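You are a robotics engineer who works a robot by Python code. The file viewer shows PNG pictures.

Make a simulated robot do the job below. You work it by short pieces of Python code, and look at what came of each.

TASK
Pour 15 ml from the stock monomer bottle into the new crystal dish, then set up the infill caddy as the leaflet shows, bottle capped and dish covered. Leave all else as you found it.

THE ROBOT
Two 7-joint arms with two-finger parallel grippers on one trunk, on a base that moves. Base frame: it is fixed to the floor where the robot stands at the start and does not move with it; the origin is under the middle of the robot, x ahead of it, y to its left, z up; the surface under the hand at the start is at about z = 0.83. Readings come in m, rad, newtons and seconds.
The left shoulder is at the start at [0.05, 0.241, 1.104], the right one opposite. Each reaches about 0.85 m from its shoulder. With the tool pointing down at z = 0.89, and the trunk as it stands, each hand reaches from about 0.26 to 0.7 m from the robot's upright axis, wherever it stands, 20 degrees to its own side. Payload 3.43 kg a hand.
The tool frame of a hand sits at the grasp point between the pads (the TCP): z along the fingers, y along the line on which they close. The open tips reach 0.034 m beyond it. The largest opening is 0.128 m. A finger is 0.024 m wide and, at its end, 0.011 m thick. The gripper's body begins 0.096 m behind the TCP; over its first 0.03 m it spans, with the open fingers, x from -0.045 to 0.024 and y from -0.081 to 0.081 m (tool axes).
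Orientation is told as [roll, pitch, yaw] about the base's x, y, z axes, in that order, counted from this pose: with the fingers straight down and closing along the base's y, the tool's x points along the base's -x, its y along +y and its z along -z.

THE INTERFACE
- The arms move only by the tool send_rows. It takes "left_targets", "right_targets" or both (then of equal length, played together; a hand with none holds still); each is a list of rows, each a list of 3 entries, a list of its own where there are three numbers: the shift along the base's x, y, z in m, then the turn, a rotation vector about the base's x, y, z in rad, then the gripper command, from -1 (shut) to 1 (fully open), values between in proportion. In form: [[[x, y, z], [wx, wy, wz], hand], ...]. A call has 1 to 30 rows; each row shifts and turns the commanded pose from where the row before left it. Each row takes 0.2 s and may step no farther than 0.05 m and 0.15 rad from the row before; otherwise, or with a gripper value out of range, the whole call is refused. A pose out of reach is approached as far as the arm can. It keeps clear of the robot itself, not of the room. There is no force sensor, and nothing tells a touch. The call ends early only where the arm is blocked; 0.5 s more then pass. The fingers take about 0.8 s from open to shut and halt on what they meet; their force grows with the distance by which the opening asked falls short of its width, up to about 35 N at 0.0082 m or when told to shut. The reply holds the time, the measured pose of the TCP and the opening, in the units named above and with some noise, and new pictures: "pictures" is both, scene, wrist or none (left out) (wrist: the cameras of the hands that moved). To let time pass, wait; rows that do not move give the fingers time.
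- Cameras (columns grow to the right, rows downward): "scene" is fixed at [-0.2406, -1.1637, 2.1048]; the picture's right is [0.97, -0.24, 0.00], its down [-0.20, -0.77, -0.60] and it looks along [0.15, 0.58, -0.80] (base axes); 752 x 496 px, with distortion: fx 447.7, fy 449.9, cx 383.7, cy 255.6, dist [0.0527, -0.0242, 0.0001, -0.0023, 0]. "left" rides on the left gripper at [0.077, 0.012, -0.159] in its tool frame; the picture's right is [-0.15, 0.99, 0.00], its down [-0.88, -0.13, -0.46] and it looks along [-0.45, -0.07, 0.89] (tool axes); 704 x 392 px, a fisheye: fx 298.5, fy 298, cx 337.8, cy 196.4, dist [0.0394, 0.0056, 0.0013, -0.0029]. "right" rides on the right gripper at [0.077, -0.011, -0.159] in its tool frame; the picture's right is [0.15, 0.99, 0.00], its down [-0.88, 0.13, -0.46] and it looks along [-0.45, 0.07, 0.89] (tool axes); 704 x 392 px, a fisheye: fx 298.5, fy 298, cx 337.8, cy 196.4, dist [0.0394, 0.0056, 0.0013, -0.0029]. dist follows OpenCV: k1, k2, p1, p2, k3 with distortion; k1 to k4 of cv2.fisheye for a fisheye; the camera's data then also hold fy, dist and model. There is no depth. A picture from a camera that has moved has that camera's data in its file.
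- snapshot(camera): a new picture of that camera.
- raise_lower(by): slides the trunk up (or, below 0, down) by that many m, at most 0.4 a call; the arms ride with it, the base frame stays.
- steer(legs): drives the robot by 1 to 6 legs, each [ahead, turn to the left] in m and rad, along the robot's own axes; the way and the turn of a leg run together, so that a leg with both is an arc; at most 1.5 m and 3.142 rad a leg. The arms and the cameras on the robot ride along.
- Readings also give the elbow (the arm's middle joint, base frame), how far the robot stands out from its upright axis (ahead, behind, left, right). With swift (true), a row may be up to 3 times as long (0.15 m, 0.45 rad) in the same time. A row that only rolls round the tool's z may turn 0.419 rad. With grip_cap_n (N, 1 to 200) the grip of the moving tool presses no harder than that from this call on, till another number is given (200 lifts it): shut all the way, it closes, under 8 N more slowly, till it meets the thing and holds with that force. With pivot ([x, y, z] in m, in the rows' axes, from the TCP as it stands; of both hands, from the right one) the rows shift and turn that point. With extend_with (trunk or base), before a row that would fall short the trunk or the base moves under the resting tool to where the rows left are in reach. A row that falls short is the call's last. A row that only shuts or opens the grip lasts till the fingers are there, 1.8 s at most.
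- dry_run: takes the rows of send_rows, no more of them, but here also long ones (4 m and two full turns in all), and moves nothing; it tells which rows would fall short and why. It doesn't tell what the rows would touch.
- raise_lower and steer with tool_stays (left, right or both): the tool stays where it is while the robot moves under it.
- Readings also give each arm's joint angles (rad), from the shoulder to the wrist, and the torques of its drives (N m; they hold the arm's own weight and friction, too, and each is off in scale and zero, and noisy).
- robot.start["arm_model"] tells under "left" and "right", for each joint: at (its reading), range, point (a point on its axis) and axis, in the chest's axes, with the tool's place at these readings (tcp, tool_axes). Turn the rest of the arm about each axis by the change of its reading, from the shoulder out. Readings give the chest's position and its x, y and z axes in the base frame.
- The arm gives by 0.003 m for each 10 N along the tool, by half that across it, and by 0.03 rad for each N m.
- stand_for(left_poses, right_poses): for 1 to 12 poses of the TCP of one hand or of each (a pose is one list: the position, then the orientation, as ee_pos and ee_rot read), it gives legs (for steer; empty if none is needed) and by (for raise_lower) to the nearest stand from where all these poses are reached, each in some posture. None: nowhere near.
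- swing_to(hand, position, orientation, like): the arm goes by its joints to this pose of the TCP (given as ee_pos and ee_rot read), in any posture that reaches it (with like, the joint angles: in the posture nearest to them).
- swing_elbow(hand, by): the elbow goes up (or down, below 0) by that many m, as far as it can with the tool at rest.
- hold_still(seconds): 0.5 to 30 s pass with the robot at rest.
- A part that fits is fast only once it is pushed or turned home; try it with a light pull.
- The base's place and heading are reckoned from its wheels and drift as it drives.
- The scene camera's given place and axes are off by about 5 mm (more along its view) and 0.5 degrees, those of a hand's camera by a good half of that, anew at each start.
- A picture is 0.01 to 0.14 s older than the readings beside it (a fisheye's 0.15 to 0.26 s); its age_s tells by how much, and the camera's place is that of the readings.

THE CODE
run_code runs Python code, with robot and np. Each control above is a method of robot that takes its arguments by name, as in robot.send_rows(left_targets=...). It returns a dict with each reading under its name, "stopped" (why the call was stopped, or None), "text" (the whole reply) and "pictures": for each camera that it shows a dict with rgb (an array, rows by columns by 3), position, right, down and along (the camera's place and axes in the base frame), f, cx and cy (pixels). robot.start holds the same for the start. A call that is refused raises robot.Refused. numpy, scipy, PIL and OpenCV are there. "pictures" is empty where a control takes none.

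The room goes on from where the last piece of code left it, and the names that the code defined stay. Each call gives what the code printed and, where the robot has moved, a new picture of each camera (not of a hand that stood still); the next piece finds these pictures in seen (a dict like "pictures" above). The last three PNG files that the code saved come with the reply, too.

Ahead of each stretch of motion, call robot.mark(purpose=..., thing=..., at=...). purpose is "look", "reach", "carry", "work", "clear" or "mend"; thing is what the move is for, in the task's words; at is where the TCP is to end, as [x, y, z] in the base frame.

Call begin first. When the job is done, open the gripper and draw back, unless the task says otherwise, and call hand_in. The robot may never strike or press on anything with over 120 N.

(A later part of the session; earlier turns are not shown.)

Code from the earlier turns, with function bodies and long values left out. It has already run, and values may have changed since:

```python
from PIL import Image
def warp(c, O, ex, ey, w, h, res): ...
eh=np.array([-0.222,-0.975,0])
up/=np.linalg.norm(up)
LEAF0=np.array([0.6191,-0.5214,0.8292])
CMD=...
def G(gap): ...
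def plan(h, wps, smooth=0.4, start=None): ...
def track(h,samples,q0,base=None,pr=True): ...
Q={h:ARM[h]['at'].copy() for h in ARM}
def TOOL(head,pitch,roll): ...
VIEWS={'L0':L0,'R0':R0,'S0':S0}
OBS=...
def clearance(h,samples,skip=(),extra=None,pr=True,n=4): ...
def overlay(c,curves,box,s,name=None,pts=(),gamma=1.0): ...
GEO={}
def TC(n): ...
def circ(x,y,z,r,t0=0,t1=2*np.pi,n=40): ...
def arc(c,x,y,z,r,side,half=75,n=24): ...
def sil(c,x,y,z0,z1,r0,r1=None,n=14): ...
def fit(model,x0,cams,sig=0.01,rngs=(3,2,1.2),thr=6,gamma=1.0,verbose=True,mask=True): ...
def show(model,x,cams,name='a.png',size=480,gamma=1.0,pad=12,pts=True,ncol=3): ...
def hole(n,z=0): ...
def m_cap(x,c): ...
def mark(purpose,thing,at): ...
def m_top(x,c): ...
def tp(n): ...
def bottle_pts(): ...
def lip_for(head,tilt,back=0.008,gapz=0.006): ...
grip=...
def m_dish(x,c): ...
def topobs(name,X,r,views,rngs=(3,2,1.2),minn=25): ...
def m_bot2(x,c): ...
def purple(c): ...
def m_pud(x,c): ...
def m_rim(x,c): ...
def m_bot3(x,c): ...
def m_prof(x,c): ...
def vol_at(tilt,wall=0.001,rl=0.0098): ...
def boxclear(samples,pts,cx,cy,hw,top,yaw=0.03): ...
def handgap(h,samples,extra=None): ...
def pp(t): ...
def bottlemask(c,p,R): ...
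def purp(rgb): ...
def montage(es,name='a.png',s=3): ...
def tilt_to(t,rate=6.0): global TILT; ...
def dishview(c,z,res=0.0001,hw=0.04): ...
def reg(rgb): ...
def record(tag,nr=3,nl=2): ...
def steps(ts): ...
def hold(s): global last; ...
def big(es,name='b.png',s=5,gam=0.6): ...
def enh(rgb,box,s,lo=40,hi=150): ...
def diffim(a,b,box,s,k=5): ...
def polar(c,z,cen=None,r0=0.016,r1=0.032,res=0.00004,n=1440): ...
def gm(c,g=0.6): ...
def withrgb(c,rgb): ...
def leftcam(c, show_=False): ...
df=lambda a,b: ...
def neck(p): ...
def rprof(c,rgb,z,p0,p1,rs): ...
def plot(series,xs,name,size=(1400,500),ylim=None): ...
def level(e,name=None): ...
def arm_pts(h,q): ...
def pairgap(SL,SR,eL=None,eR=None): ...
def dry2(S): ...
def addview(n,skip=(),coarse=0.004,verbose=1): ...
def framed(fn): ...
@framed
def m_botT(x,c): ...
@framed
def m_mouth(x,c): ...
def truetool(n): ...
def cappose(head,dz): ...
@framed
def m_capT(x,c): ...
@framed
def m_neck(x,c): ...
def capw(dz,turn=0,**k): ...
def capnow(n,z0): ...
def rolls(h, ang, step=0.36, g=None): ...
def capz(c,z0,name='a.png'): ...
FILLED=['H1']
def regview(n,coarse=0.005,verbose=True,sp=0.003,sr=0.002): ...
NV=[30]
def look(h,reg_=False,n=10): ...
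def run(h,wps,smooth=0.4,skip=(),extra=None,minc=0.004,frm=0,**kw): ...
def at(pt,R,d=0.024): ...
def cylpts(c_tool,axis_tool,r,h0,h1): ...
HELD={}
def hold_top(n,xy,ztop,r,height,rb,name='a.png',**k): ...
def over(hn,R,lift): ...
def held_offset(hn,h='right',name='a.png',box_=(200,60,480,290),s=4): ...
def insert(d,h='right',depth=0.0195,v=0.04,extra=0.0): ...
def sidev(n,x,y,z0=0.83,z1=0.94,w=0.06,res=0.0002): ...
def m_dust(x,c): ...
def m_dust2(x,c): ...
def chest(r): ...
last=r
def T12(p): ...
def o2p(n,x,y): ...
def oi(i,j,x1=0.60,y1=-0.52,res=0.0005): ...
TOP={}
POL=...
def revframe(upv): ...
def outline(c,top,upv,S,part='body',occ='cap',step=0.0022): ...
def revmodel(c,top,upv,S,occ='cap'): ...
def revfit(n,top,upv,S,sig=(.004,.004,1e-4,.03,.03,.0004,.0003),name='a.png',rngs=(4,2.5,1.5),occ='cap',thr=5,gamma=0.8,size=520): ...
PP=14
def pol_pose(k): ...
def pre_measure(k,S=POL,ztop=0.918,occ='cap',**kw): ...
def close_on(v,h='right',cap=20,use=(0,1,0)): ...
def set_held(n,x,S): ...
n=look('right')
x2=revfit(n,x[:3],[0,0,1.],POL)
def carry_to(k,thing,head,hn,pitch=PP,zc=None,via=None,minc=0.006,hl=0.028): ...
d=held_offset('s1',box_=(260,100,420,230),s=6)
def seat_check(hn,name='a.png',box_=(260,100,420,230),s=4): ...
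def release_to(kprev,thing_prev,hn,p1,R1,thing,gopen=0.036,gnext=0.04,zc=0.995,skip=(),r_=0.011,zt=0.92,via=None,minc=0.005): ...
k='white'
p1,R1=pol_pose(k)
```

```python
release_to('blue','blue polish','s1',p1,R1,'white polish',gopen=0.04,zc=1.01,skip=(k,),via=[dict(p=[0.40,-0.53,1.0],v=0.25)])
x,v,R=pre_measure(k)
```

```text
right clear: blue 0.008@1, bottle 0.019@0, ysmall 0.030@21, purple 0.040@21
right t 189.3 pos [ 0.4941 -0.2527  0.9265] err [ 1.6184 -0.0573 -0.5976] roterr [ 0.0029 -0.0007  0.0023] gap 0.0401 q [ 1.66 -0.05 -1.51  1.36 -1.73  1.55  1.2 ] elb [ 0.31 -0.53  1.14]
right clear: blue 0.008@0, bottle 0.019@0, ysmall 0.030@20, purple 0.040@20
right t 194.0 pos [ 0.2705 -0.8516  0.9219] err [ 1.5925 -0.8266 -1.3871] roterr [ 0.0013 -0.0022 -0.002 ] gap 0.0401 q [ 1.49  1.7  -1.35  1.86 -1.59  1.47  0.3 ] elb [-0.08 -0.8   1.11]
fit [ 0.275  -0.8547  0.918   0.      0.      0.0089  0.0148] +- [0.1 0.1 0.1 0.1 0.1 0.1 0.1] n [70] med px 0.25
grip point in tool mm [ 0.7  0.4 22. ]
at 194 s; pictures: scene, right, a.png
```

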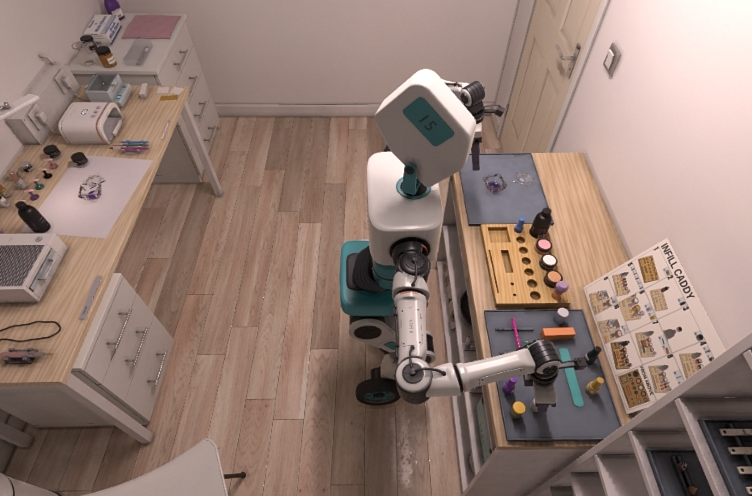

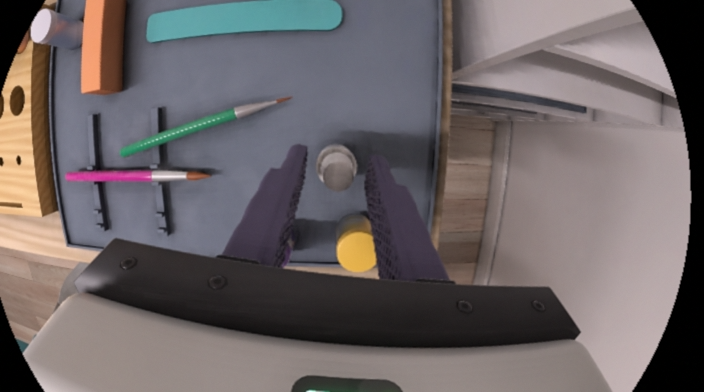

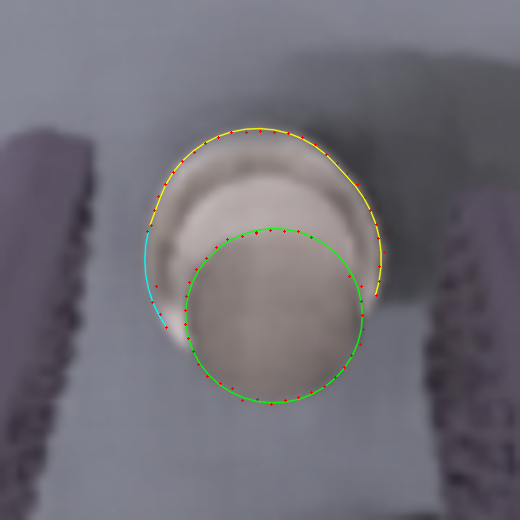

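```python
def grab(x,v,S=POL,cap=20):
    n0='R%d'%NV[0]; p,R=truetool(n0); t0=R.T@(x[:3]-p)
    close_on(v,cap=cap); n=look('right'); c=TC(n); p,R=truetool(n); t0[1]=-0.0003
    xt=fit(m_top,[*(p+R@t0),x[5]],[c],sig=[.001,.001,1e-5,.0002],rngs=(2.5,1.5),verbose=False,thr=4,gamma=0.8)
    print('top vs expected mm',((xt[:3]-p-R@t0)*1000).round(1),'gap',last['right_finger_gap']); show(m_top,xt,[c],'b.png',size=420,pad=22,gamma=0.8)
    set_held(n,np.r_[xt[:3],0,0],S)
    if np.linalg.norm(xt[:3]-p-R@t0)>0.0012: raise RuntimeError('shifted in the grip')
grab(x,v)
carry_to('white','white polish',48,'s2',via=[dict(p=[0.39,-0.56,1.02],v=0.25)])
d=held_offset('s2',box_=(260,100,420,230),s=5)
```

```text
right t 196.2 pos [ 0.2702 -0.8521  0.9231] err [ 1.2925 -1.3266 -0.1871] roterr [ 0.0031 -0.0029 -0.0016] gap 0.0196 q [ 1.49  1.7  -1.34  1.86 -1.59  1.47  0.3 ] elb [-0.08 -0.8   1.11]
top vs expected mm [ 0.1  0.2 -0. ] gap 0.0196
in hand top [ 5.1 -0.5  4.6] base [-14.7  -0.3  83.1]
right clear: blue 0.016@19, bottle 0.023@19, ysmall 0.034@0, desk 0.035@19
right t 201.1 pos [ 0.4831 -0.3019  0.9528] err [ 0.1055 -0.1495  0.5129] roterr [ 0.0018  0.001  -0.0007] gap 0.0196 q [ 1.6   0.19 -1.38  1.51 -1.62  1.54  0.27] elb [ 0.3  -0.6   1.12]
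R52 reg 54 [-1.3  0.3 -0.8  0.2 -0.5 -0.4] med px 0.09
hole - base mm [ 2.   0.2 -9.1] lean [0.0017 0.0043]
at 201 s; pictures: scene, right, b.png, a.png
```

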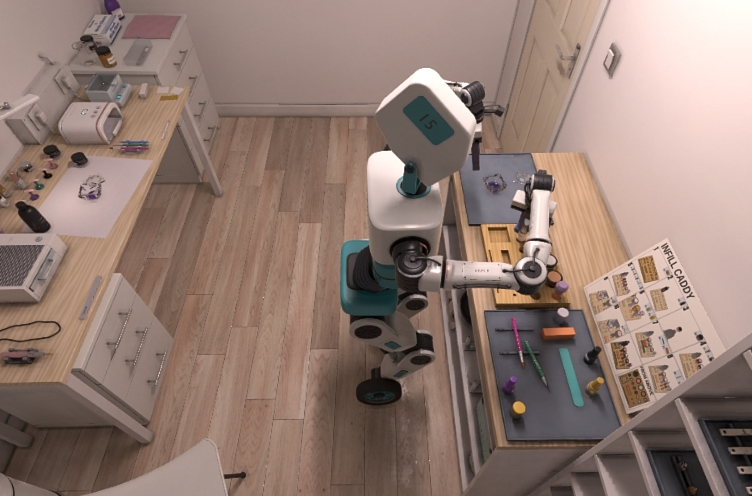

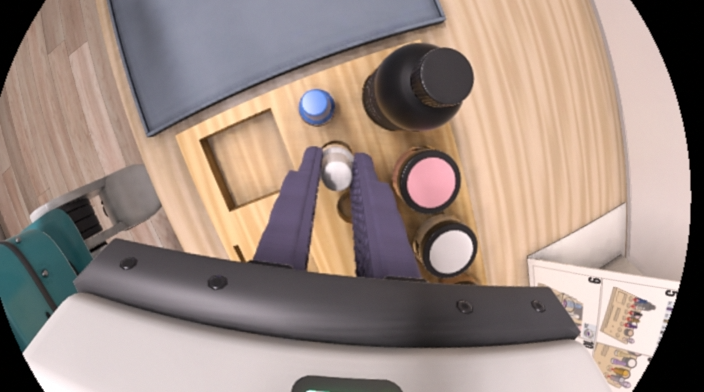

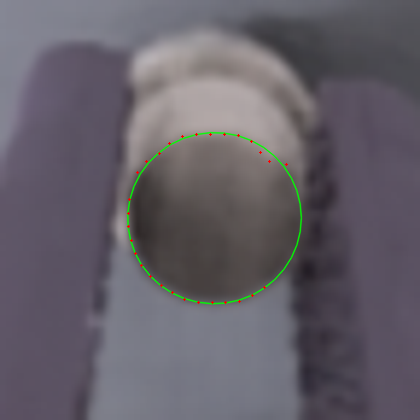

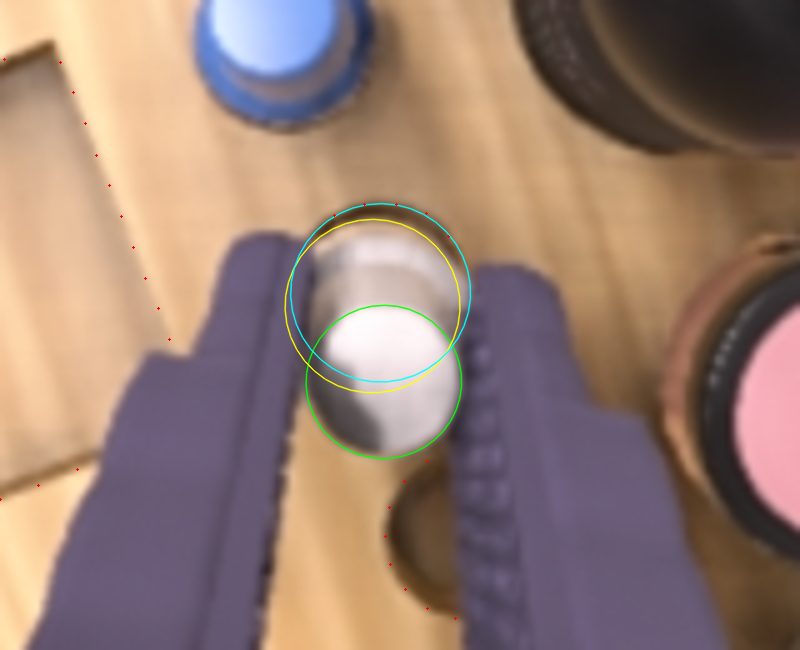

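```python
def seat(d,hn,**kw):
    e=insert(d,**kw); n=look('right',True); c=TC(n); p,R=truetool(n); top=p+R@HELD['top']; H=hole(hn)
    x=fit(m_top,[*top,HELD['rt']],[c],sig=[.003,.003,1e-5,.0004],rngs=(3,2,1.2),verbose=False,thr=4,gamma=0.8); dep=H[2]-top[2]+HELD['h']
    print('top moved in hand mm',((x[:3]-top)*1000).round(1),'r %.4f'%x[3],'top-hole',((x[:2]-H[:2])*1000).round(1),'base below caddy top mm %.1f'%(dep*1000))
    overlay(c,[circ(*x[:4]),circ(*H,GEO[hn][2])],(260,100,420,230),3,'c.png',gamma=0.8)
    if e>0.0025 or np.linalg.norm(x[:3]-top)>0.001 or dep<0.0172: raise RuntimeError('check seating')
seat(d,'s2')
k='black'; p1,R1=pol_pose(k)
release_to('white','white polish','s2',p1,R1,'black polish',gopen=0.038,zc=1.01,skip=(k,))
x,v,R=pre_measure(k)
```

```text
right t 203.1 pos [ 0.4858 -0.3023  0.9257] err [ 0.7765 -0.7609  1.9814] roterr [ 0.0018  0.001  -0.0007] gap 0.0196 q [ 1.56  0.19 -1.41  1.51 -1.66  1.5   0.27] elb [ 0.3  -0.6   1.11]
torque change [-0.2  0.4  0.   0.3  0.1  0.   0. ]
R53 reg 44 [-1.8  0.6 -1.8 -0.2 -0.7  0.4] med px 0.12
top moved in hand mm [ 0.1 -0.  -0. ] r 0.0087 top-hole [0.6 0.8] base below caddy top mm 19.6
right clear: white 0.006@1, blue 0.015@1, bottle 0.018@1, pjar 0.021@0
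right t 203.9 pos [ 0.4866 -0.3022  0.9253] err [ 1.5765 -0.6609  1.5814] roterr [ 0.0018  0.001  -0.0007] gap 0.038 q [ 1.56  0.19 -1.41  1.51 -1.66  1.5   0.27] elb [ 0.3  -0.6   1.11]
right clear: white 0.006@0, blue 0.015@0, bottle 0.018@0, pjar 0.022@0
right t 207.7 pos [ 0.4875 -0.7656  0.9232] err [ 1.5897 -1.7157 -0.0871] roterr [-0.0002 -0.0026 -0.0003] gap 0.0388 q [ 1.5   1.   -1.33  1.35 -1.7   1.5   0.22] elb [ 0.14 -0.78  1.1 ]
fit [ 0.493  -0.7658  0.918   0.     -0.      0.0087  0.0139] +- [0.1 0.1 0.1 0.1 0.1 0.1 0.1] n [63] med px 0.23
grip point in tool mm [ 1.  1. 24.]
at 208 s; pictures: scene, right, c.png, a.png
```

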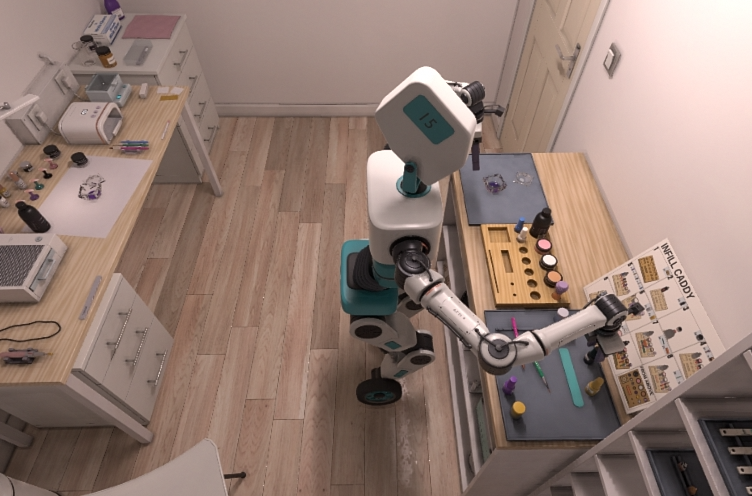

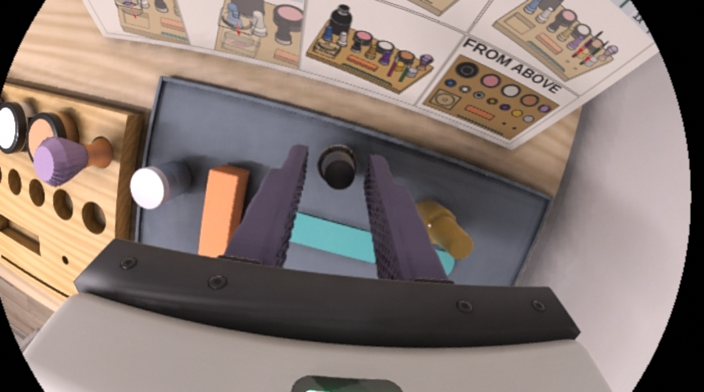

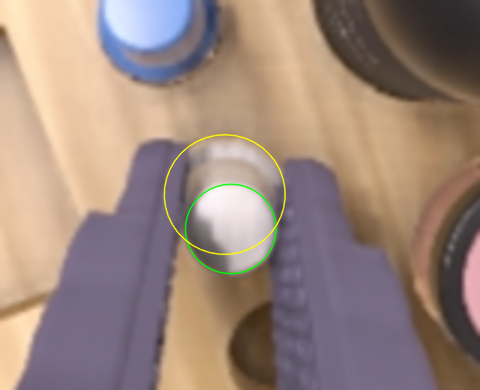

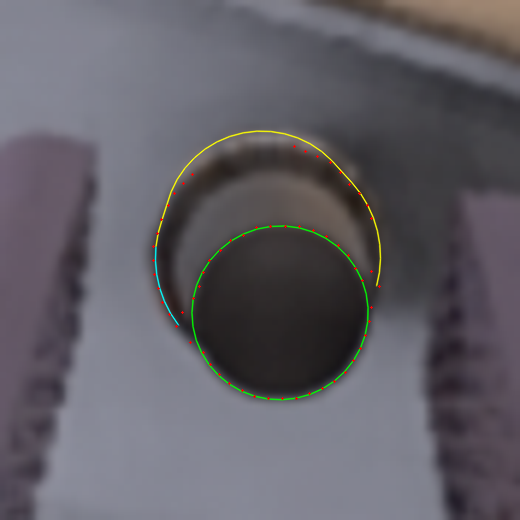

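```python
c=TC('R%d'%NV[0])
im=warp(c,LEAF0+eh*0.18+up*0.17,eh,-up,0.26,0.18,0.0002); Image.fromarray(im).save('a.png')
```

```text
at 208 s; pictures: a.png
```

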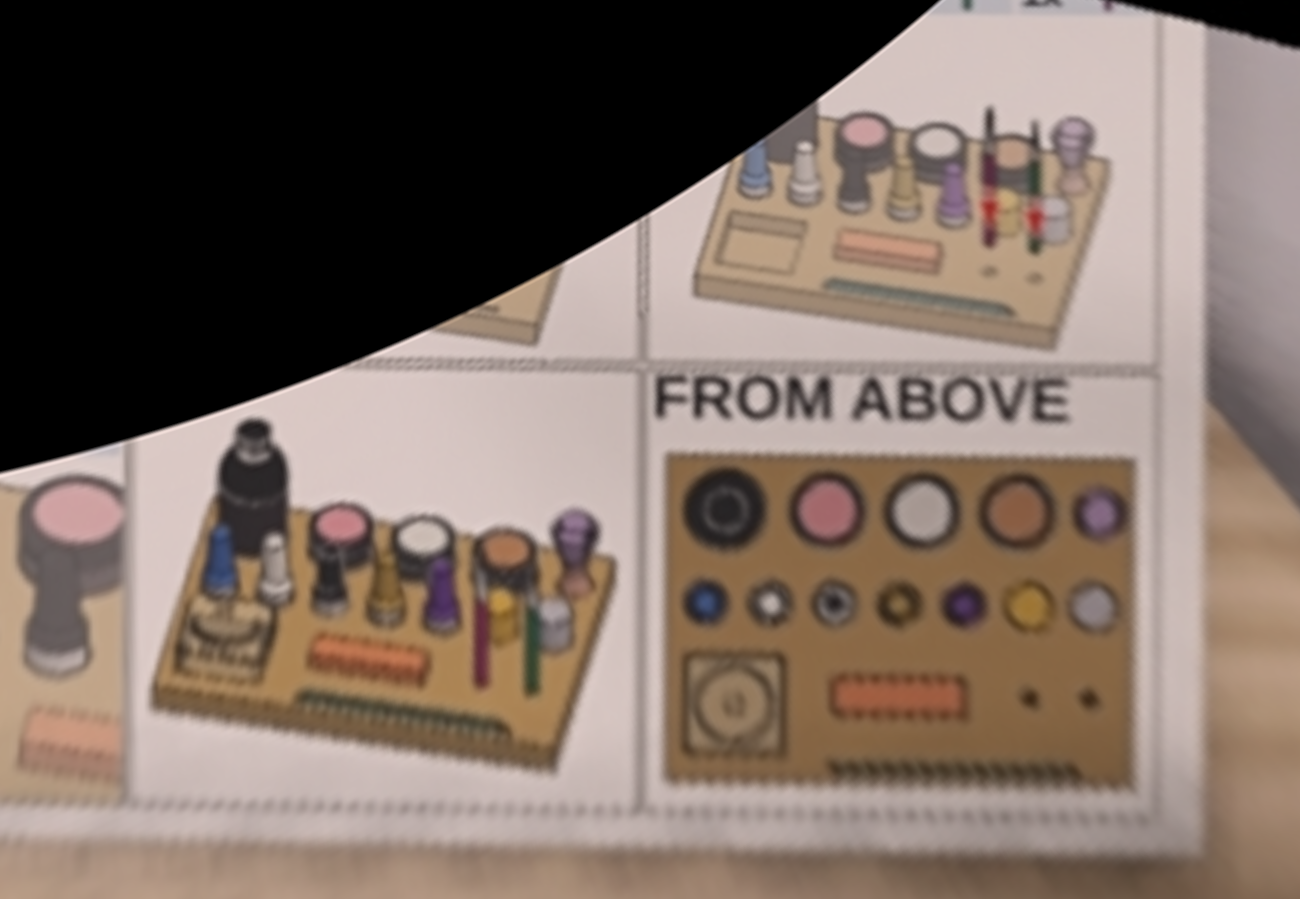

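```python
grab(x,v)
carry_to('black','black polish',45,'s3',via=[dict(p=[0.425,-0.56,1.015],v=0.25)])
d=held_offset('s3',box_=(260,100,420,230),s=4)
```

```text
right t 209.5 pos [ 0.4865 -0.7652  0.9249] err [ 0.6732 -0.3623  1.6129] roterr [-0.0002 -0.0026 -0.0003] gap 0.0197 q [ 1.5   1.   -1.33  1.35 -1.7   1.51  0.22] elb [ 0.13 -0.78  1.1 ]
top vs expected mm [-0.1  0.1 -0. ] gap 0.0197
in hand top [ 5.4 -0.4  6.5] base [-14.5  -0.3  85.1]
right clear: white 0.016@15, dust 0.026@6, pjar 0.026@15, desk 0.033@15
right t 213.4 pos [ 0.4738 -0.3485  0.9531] err [ 2.4936 -0.8082  0.8129] roterr [ 0.0011  0.0044 -0.0008] gap 0.0196 q [ 1.57  0.32 -1.33  1.62 -1.63  1.58  0.3 ] elb [ 0.28 -0.64  1.11]
R56 reg 68 [-1.3  1.1  1.6  0.5 -0.6  0.5] med px 0.10
hole - base mm [ 0.9 -0.1 -9.4] lean [0.0076 0.0022]
at 213 s; pictures: scene, right, b.png, a.png
```

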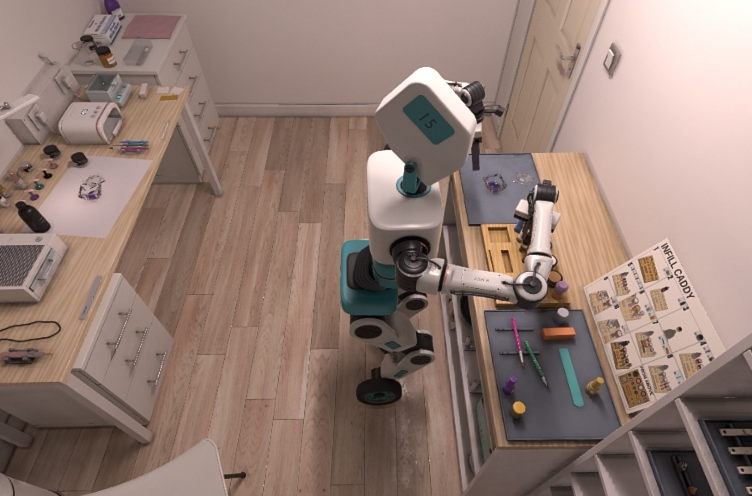

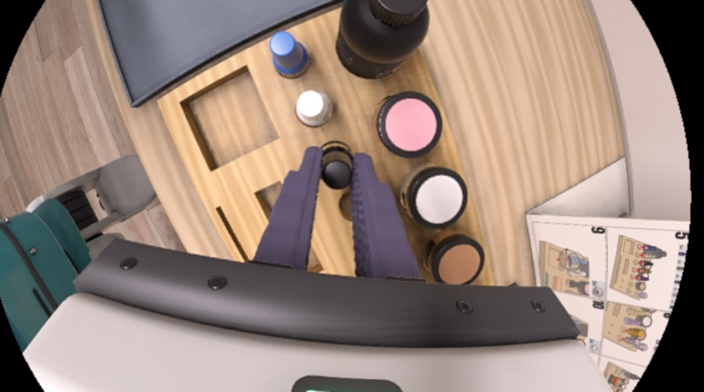

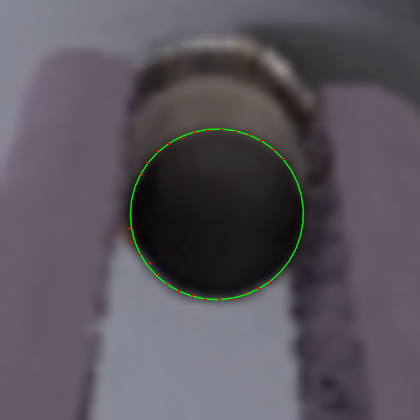

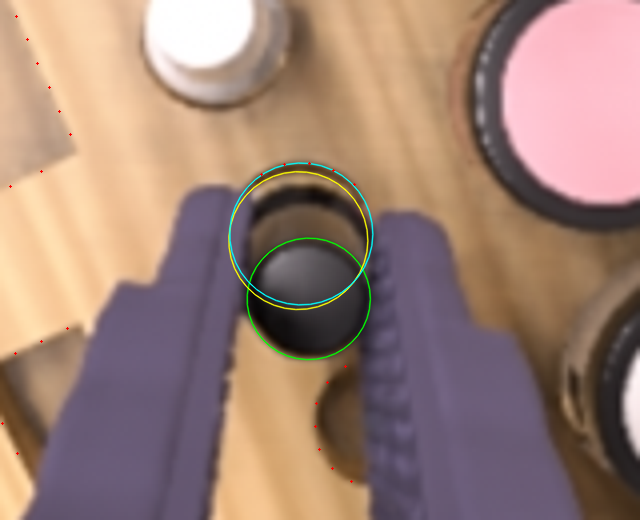

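```python
seat(d,'s3')
k='gold'; p1,R1=pol_pose(k)
release_to('black','black polish','s3',p1,R1,'gold polish',gopen=0.038,zc=1.01,skip=(k,))
x,v,R=pre_measure(k)
```

```text
right t 214.9 pos [ 0.4735 -0.3483  0.9254] err [ 1.3195 -0.4783  2.0039] roterr [ 0.0011  0.0044 -0.0028] gap 0.0196 q [ 1.52  0.33 -1.37  1.63 -1.68  1.53  0.3 ] elb [ 0.28 -0.64  1.1 ]
torque change [-0.4 -0.  -0.4  0.7  0.   0.  -0. ]
R57 reg 61 [-1.  -0.2 -0.1  0.1 -0.4 -0.2] med px 0.10
top moved in hand mm [ 0.3 -0.6 -0. ] r 0.0085 top-hole [ 1.6 -0.4] base below caddy top mm 19.1
right clear: black 0.007@1, pjar 0.009@0, white 0.016@1, dust 0.033@7
right t 215.4 pos [ 0.4735 -0.3483  0.9254] err [ 1.3195 -0.4783  2.0039] roterr [ 0.0011  0.0044 -0.0028] gap 0.0375 q [ 1.52  0.33 -1.36  1.64 -1.68  1.53  0.3 ] elb [ 0.28 -0.64  1.1 ]
right clear: black 0.007@0, pjar 0.015@0, white 0.016@0, dust 0.033@6
right t 219.5 pos [ 0.4435 -0.8486  0.9245] err [ 1.4369 -1.215   1.2129] roterr [ 0.0035 -0.0058 -0.0006] gap 0.0397 q [ 1.48  1.13 -1.28  1.29 -1.71  1.51  0.2 ] elb [ 0.09 -0.79  1.1 ]
fit [ 0.4484 -0.8503  0.918   0.      0.      0.0089  0.0147] +- [0.1 0.1 0.1 0.1 0.1 0.1 0.1] n [71] med px 0.20
grip point in tool mm [-1.7  0.5 25.6]
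at 219 s; pictures: scene, right, c.png, a.png
```

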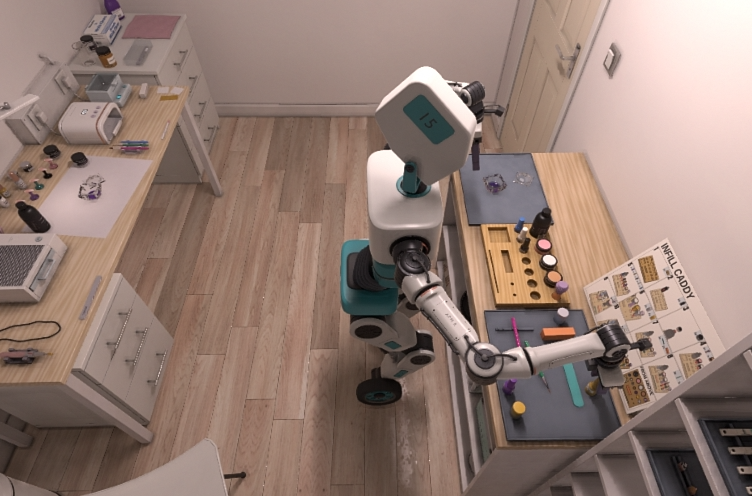

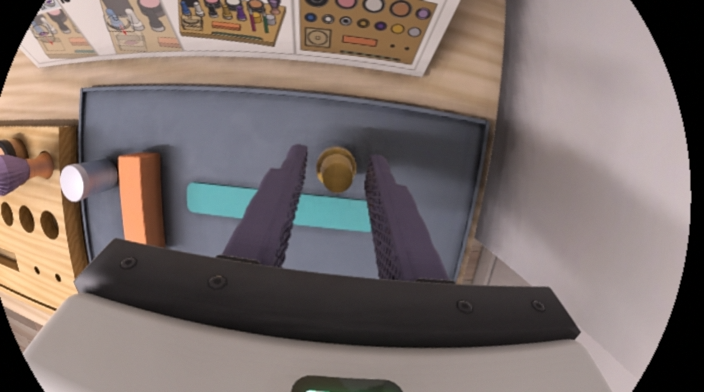

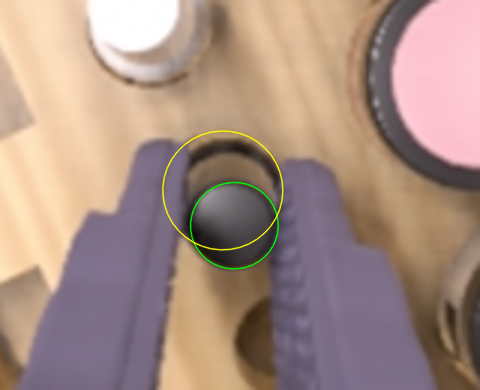

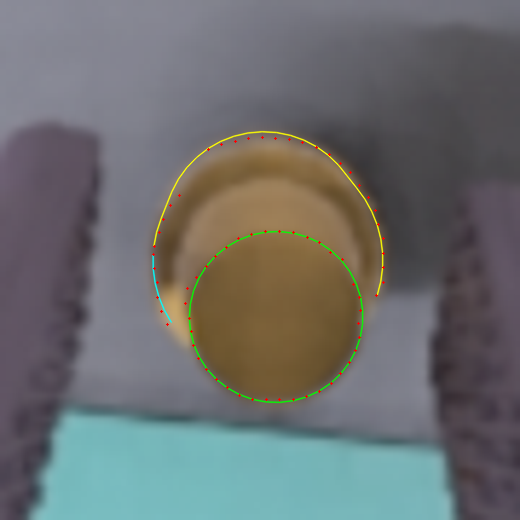

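```python
grab(x,v)
carry_to('gold','gold polish',45,'s4',via=[dict(p=[0.415,-0.58,1.015],v=0.25)])
d=held_offset('s4',box_=(260,100,420,230),s=4)
```

```text
right t 221.1 pos [ 0.4437 -0.8482  0.9243] err [ 1.6369 -0.815   1.0129] roterr [ 0.006  -0.0002 -0.0013] gap 0.0199 q [ 1.48  1.12 -1.28  1.28 -1.71  1.51  0.19] elb [ 0.09 -0.8   1.1 ]
top vs expected mm [-0.2  0.2 -0. ] gap 0.0199
in hand top [ 2.5 -0.4  8.1] base [-16.8   0.1  86.8]
right clear: black 0.014@17, wjar 0.028@15, desk 0.031@17, dust 0.033@8
right t 225.5 pos [ 0.4625 -0.395   0.9538] err [ 1.2152 -3.4115  1.5129] roterr [0.0032 0.0023 0.0002] gap 0.0199 q [ 1.53  0.45 -1.27  1.71 -1.63  1.62  0.25] elb [ 0.26 -0.67  1.1 ]
R60 reg 81 [-0.8  1.  -0.7  0.2 -1.3  0.6] med px 0.08
hole - base mm [ 0.1  1.1 -5.6] lean [-0.0041 -0.0009]
at 226 s; pictures: scene, right, b.png, a.png
```

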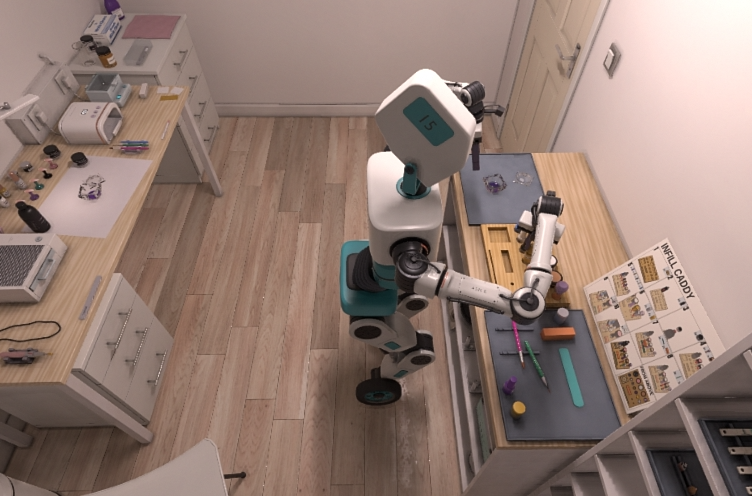

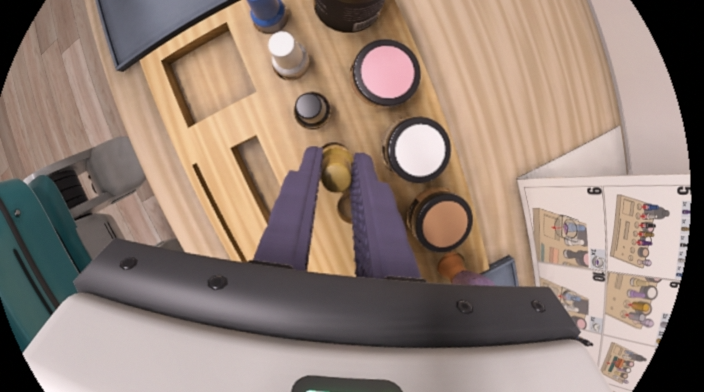

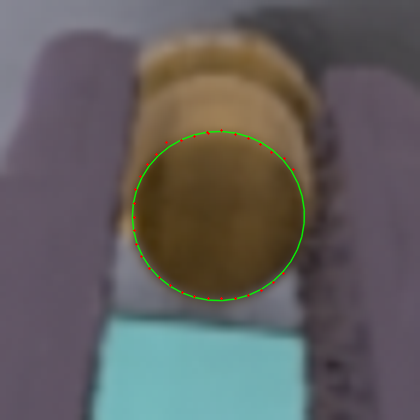

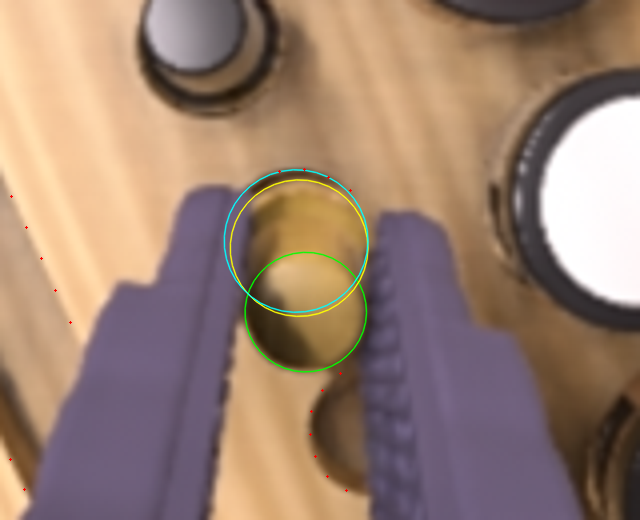

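```python
seat(d,'s4')
k='purple'; p1,R1=pol_pose(k)
release_to('gold','gold polish','s4',p1,R1,'purple polish',gopen=0.038,zc=1.01,skip=(k,))
x,v,R=pre_measure(k)
```

```text
right t 227.2 pos [ 0.4641 -0.3931  0.9294] err [ 2.7133 -2.6021  2.1729] roterr [0.0032 0.0023 0.0002] gap 0.0198 q [ 1.49  0.46 -1.3   1.72 -1.67  1.58  0.25] elb [ 0.26 -0.68  1.09]
torque change [-0.1  0.5  0.4 -0.2  0.  -0.  -0.1]
R61 reg 77 [-0.7  1.1  0.   0.7 -0.8 -0.8] med px 0.07
top moved in hand mm [-0.2  0.2 -0. ] r 0.0086 top-hole [-0.4  0.2] base below caddy top mm 19.8
right clear: gold 0.007@0, black 0.013@1, wjar 0.013@0, ysmall 0.017@17
right t 227.9 pos [ 0.4641 -0.3931  0.9293] err [ 2.7133 -2.6021  2.0729] roterr [0.0032 0.0023 0.0002] gap 0.0379 q [ 1.49  0.46 -1.3   1.72 -1.67  1.58  0.25] elb [ 0.26 -0.68  1.09]
right clear: gold 0.007@0, black 0.013@0, ysmall 0.017@16, wjar 0.019@0
right t 231.7 pos [ 0.216  -0.79    0.9241] err [ 1.8052 -3.2688  0.8129] roterr [ 0.0002 -0.0019 -0.001 ] gap 0.0387 q [ 1.46  1.9  -1.31  2.19 -1.57  1.46  0.54] elb [-0.14 -0.78  1.12]
fit [ 0.2198 -0.7902  0.918   0.      0.      0.0087  0.0145] +- [0.1 0.1 0.1 0.1 0.1 0.1 0.1] n [70] med px 0.38
grip point in tool mm [-2.  -0.7 23.6]
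at 232 s; pictures: scene, right, c.png, a.png
```

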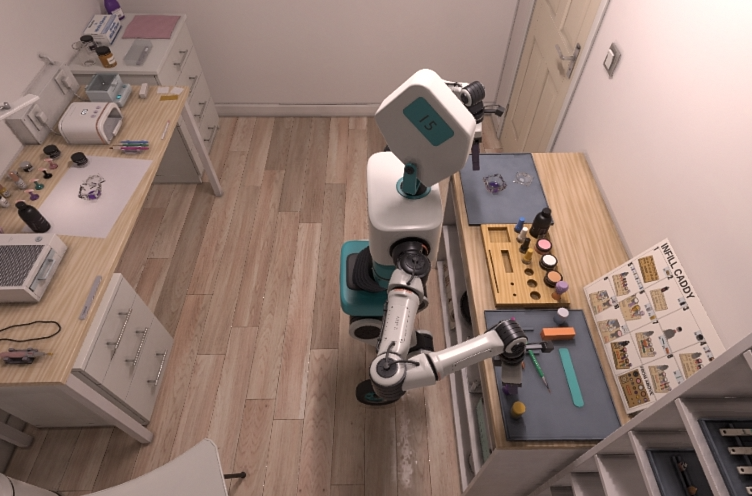

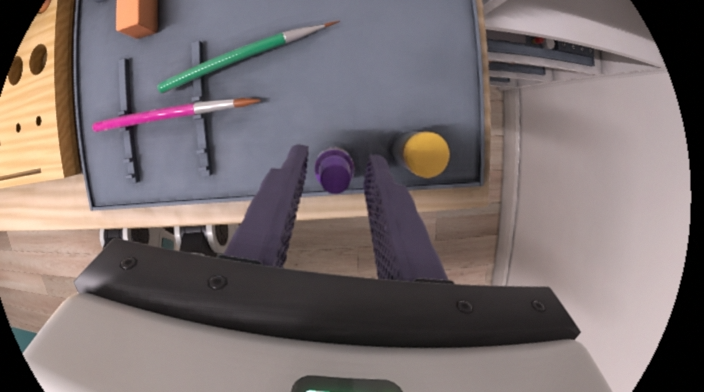

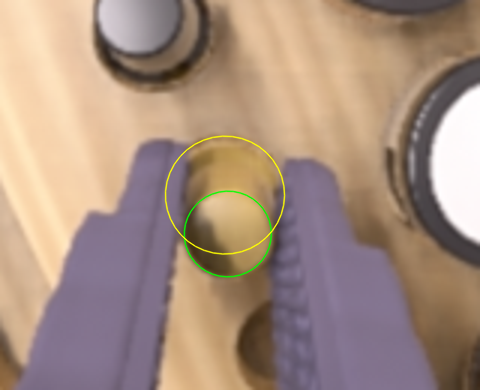

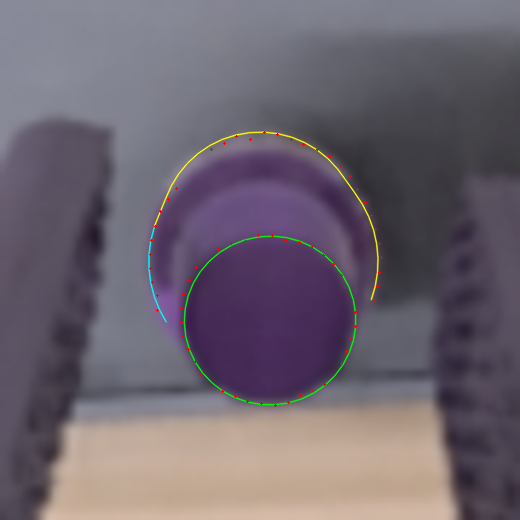

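```python
CMD['right'][0]=CMD['right'][0]+[0.0013,-0.0022,0.0012]
grab(x,v)
carry_to('purple','purple polish',45,'s5',zc=0.995)
d=held_offset('s5',box_=(260,100,420,230),s=4)
```

```text
right t 233.5 pos [ 0.2155 -0.7901  0.9244] err [ 0.0052 -1.1688 -0.0871] roterr [-0.0002 -0.0028 -0.001 ] gap 0.0198 q [ 1.46  1.9  -1.31  2.19 -1.57  1.47  0.54] elb [-0.14 -0.78  1.12]
top vs expected mm [-0.  -0.2  0. ] gap 0.0198
in hand top [ 2.5 -0.1  6.1] base [-17.3   0.1  84.7]
right clear: gold 0.013@11, wjar 0.032@11, desk 0.034@11, ojar 0.035@9
right t 236.8 pos [ 0.4516 -0.4361  0.952 ] err [ 0.5854  0.2711 -1.4871] roterr [0.0018 0.0023 0.0019] gap 0.0198 q [ 1.51  0.58 -1.26  1.78 -1.61  1.61  0.19] elb [ 0.23 -0.71  1.1 ]
R64 reg 86 [ 0.8  0.9  0.2  0.3 -1.   0.6] med px 0.08
hole - base mm [ 1.4 -1.4 -6.2] lean [ 0.0023 -0.0003]
at 237 s; pictures: scene, right, b.png, a.png
```

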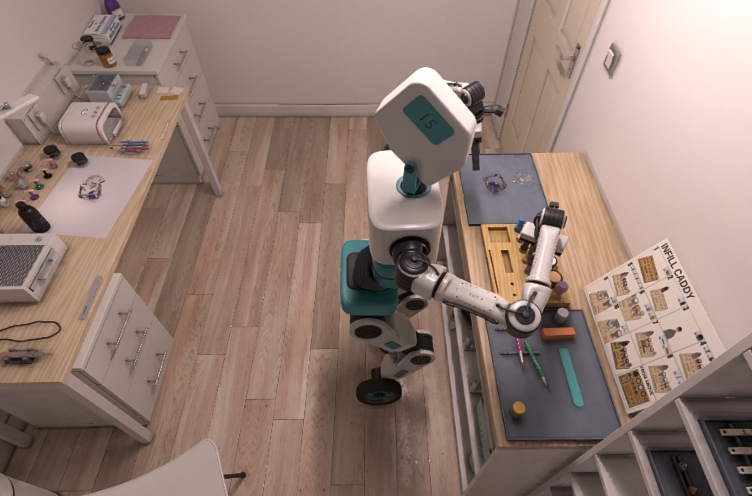

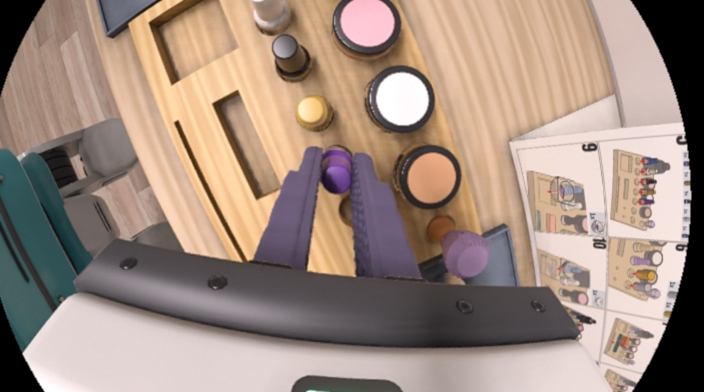

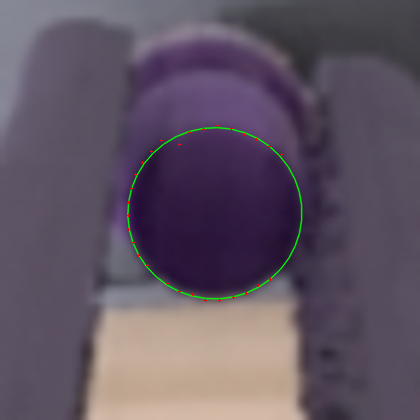

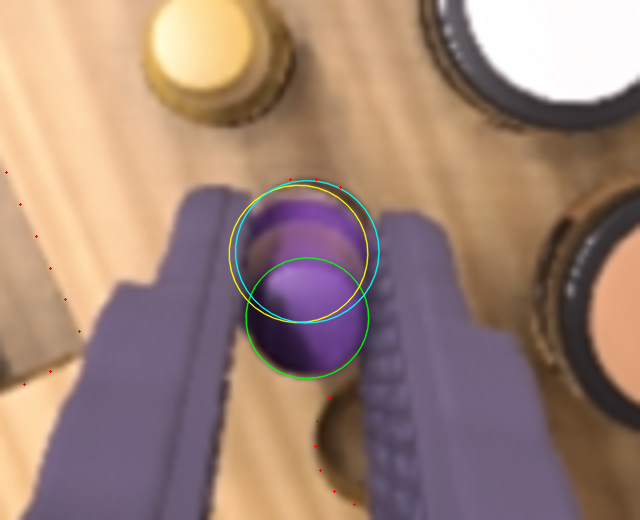

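```python
seat(d,'s5')
def m_pot(x,c): return [circ(*x[:4])]+sil(c,x[0],x[1],0.842,0.868,x[4])+[arc(c,x[0],x[1],x[5],x[4],'near',half=50)]
names=[n for n in VIEWS if n[0]=='R' and int(n[1:])>=43]; print(names)
for n in ['R46','R50','R54','R58','R62']: regview(n)
for k,vs,fn_ in (('ysmall',['R43','R50','R62'],'a.png'),('wsmall',['R46','R54','R58','R44'],'b.png')):
    cams=[TC(n) for n in vs]; xp=fit(m_pot,[*TOP[k][:2],0.8885,0.016,0.0155,0.838],cams,sig=[.003,.003,.002,.001,.001,.001],gamma=0.8,thr=4); show(m_pot,xp,cams,fn_,size=350,ncol=4,gamma=0.8); TOP[k]=xp[:3]
```

```text
right t 238.3 pos [ 0.4533 -0.4374  0.9259] err [ 0.842   0.3836 -1.9167] roterr [0.0018 0.0023 0.0019] gap 0.0198 q [ 1.47  0.6  -1.29  1.8  -1.65  1.57  0.18] elb [ 0.23 -0.71  1.09]
torque change [ 0.3 -0.8  0.3 -0.2  0.1  0.1 -0. ]
R65 reg 76 [-0.4  0.5 -0.2 -0.  -1.1 -0.1] med px 0.07
top moved in hand mm [-0.4 -0.  -0. ] r 0.0083 top-hole [-0.8  0.5] base below caddy top mm 19.4
['R43', 'R44', 'R46', 'R47', 'R48', 'R49', 'R50', 'R51', 'R52', 'R53', 'R54', 'R55', 'R56', 'R57', 'R58', 'R59', 'R60', 'R61', 'R62', 'R63', 'R64', 'R65']
R46 reg 21 [ 0.5  1.3 -0.1  0.  -0.1 -1.2] med px 0.09
R50 reg 20 [ 0.2  2.6  1.8  0.8 -0.3  0.6] med px 0.08
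R54 reg 69 [-0.9  1.8  1.4  0.5 -0.3 -1.1] med px 0.09
R58 reg 57 [-0.7  1.2 -0.8 -1.1 -1.3  0.1] med px 0.08
R62 reg 31 [-0.7  1.5  2.   0.7 -0.3 -0.8] med px 0.10
fit [ 0.2119 -0.8553  0.889   0.0164  0.0158  0.8387] +- [0.1 0.1 0.3 0.1 0.1 0.6] n [26, 58, 79] med px 0.21
fit [ 0.4714 -0.6176  0.8896  0.0162  0.016   0.8378] +- [0.  0.1 0.1 0.1 0.1 0.3] n [67, 74, 78, 75] med px 0.17
at 238 s; pictures: scene, right, c.png, a.png, b.png
```

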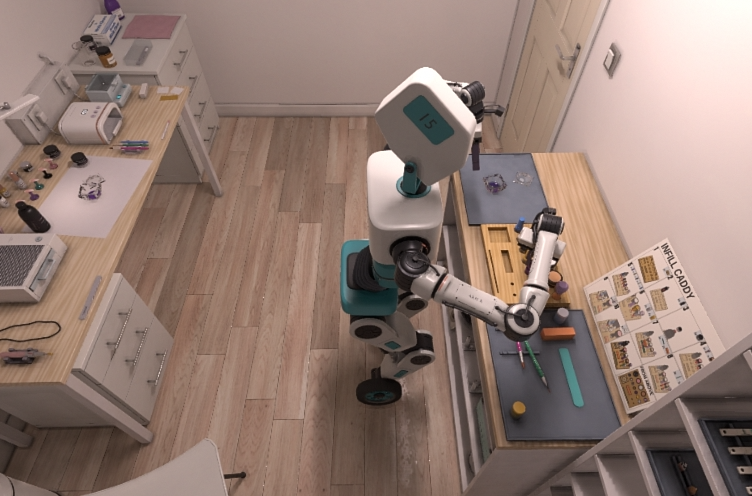

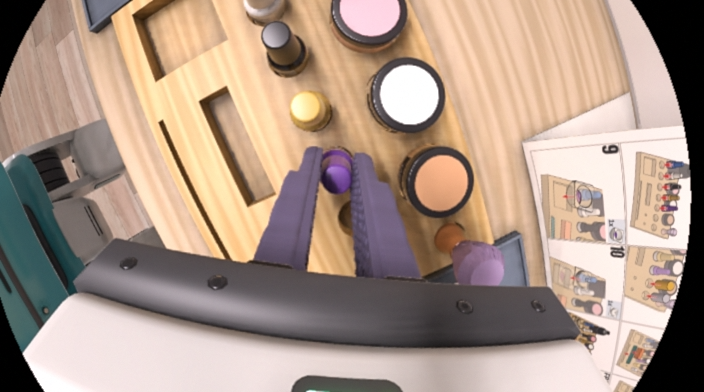

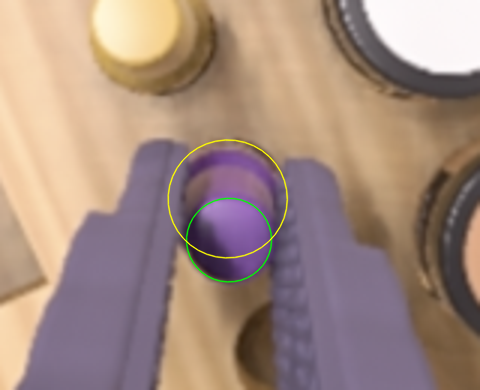

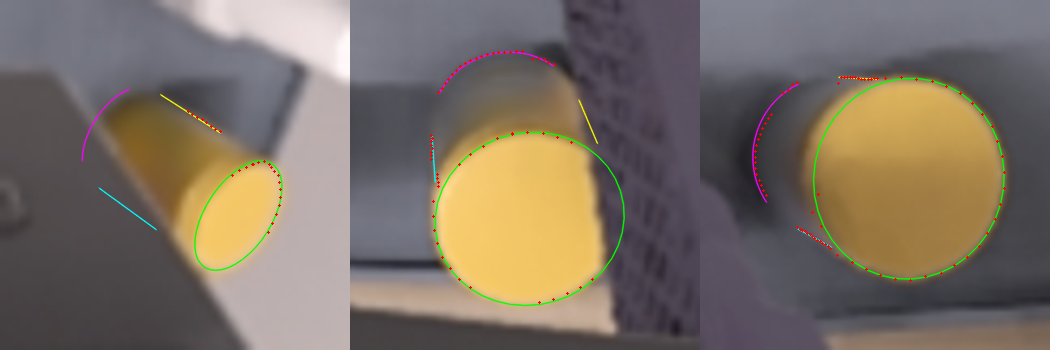

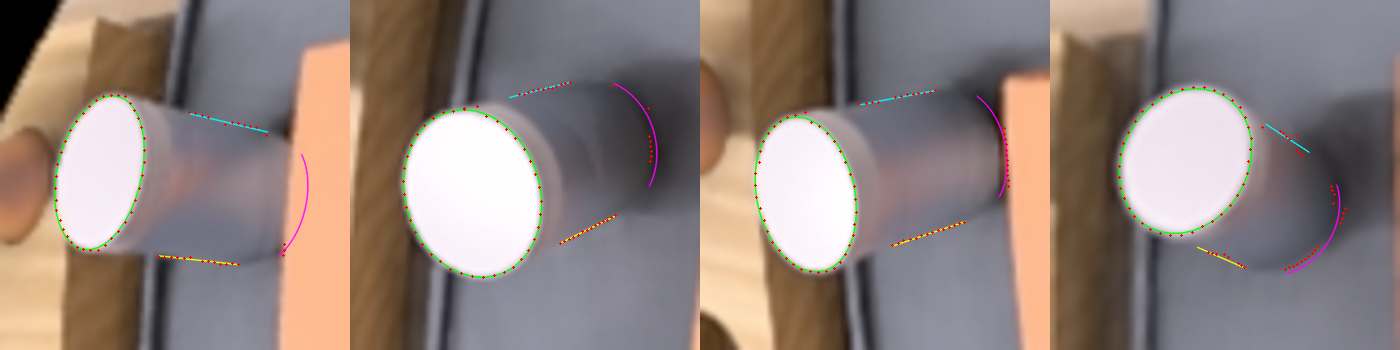

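```python
POT=dict(h=0.0523,rt=0.0163,r=0.016,gd=0.009)
for k in ('ysmall','wsmall'): OBS[k]=(*TOP[k][:2],0.0167,0.8895)
def pot_measure(k):
    n=look('right'); c=TC(n); x=fit(m_top,[*TOP[k][:2],0.8893,0.0163],[c],sig=[.004,.004,1e-5,.0004],rngs=(6,3,2,1.2),gamma=0.8); show(m_top,x,[c],'a.png',size=420,pad=22,gamma=0.8); p,R=truetool(n)
    v=R.T@(np.array([x[0],x[1],0.880])-p); print('grip point in tool mm',(v*1000).round(1)); return np.r_[x[:3],0,0,x[3]],v,R
k='ysmall'; R1=TOOL(40,PP,180); p1=at([*TOP[k][:2],0.880],R1)
track('right',plan('right',[dict(p=p1+[0,0,0.08],R=R1),dict(p=p1)]),Q['right'])
release_to('purple','purple polish','s5',p1,R1,'yellow pot',gopen=0.038,gnext=0.052,zc=1.0,skip=(k,))
x,v,R=pot_measure(k)
```

```text
right err 0.0000 margin 0.30 minelbz 1.09 q [ 1.39  1.83 -1.36  1.72 -1.31  1.47 -1.02] elbow [-0.12 -0.78  1.12]
right clear: purple 0.006@0, gold 0.013@0, ojar 0.020@0, wjar 0.021@0
right t 239.1 pos [ 0.4534 -0.4371  0.926 ] err [ 0.942   0.6836 -1.8167] roterr [0.0018 0.0023 0.0019] gap 0.0376 q [ 1.47  0.6  -1.29  1.8  -1.65  1.57  0.18] elb [ 0.23 -0.71  1.09]
right clear: purple 0.006@0, gold 0.013@0, ojar 0.023@0, wjar 0.025@0
right t 243.1 pos [ 0.2088 -0.8596  0.9032] err [ 1.3954 -0.6173 -0.0871] roterr [ 0.0053 -0.0003  0.0024] gap 0.0519 q [ 1.33  1.83 -1.31  1.71 -1.29  1.46 -1.03] elb [-0.11 -0.79  1.13]
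fit [ 0.2122 -0.8571  0.8893  0.0163] +- [0.1 0.1 0.  0.1] n [40] med px 0.14
grip point in tool mm [-1.   0.6 23.3]
at 243 s; pictures: scene, right, a.png
```

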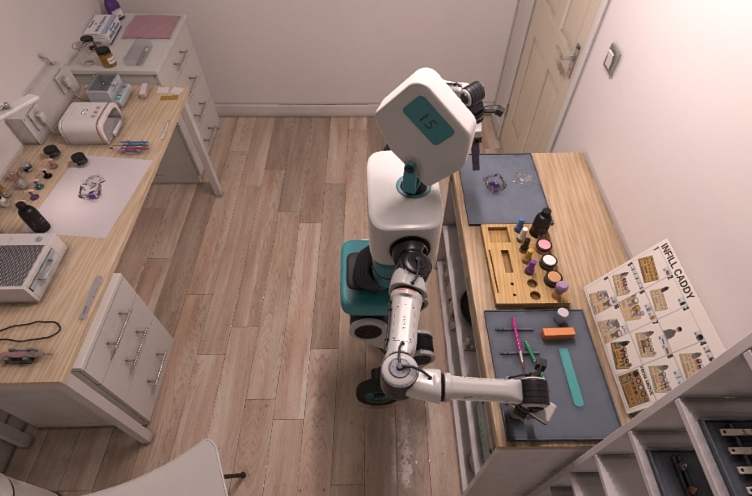

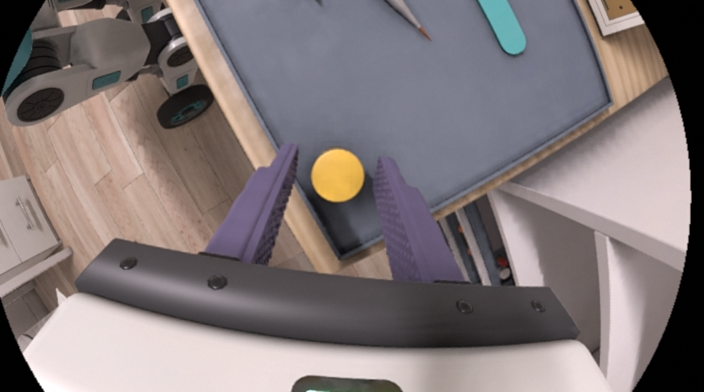

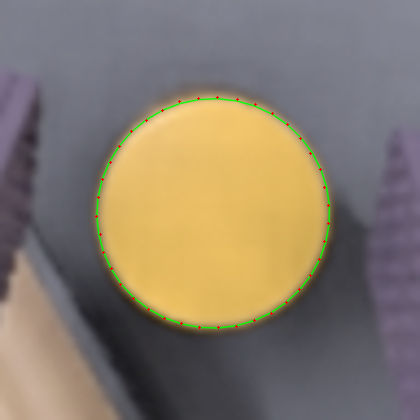

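```python
OBS['purplelo']=(*hole('s5')[:2],0.015,0.879)
grab(x,v,POT)
carry_to('ysmall','yellow pot',66,'s6',zc=0.975)
d=held_offset('s6',box_=(260,100,420,230),s=4)
```

```text
right t 244.6 pos [ 0.2087 -0.8596  0.9032] err [ 1.2954 -0.6173 -0.0871] roterr [ 0.0053 -0.0003  0.0024] gap 0.0312 q [ 1.33  1.83 -1.31  1.71 -1.29  1.46 -1.03] elb [-0.11 -0.79  1.13]
top vs expected mm [-0.1 -0.3  0. ] gap 0.0312
in hand top [ 1.1 -0.1 14.2] base [-11.8   0.1  64.9]
right clear: purplelo 0.016@11, ojar 0.018@11, purple 0.020@11, dust 0.028@11
right t 247.8 pos [ 0.4412 -0.4825  0.9308] err [ 0.3379  0.7485 -1.4871] roterr [0.0026 0.0042 0.0019] gap 0.0312 q [ 1.45  0.72 -1.25  1.77 -1.53  1.6  -0.32] elb [ 0.21 -0.73  1.09]
R68 reg 72 [-0.9  0.9 -1.1 -0.1 -0.6 -0.2] med px 0.11
hole - base mm [ 2.1 -2.4 -4.5] lean [0.0019 0.0029]
at 248 s; pictures: scene, right, b.png, a.png
```

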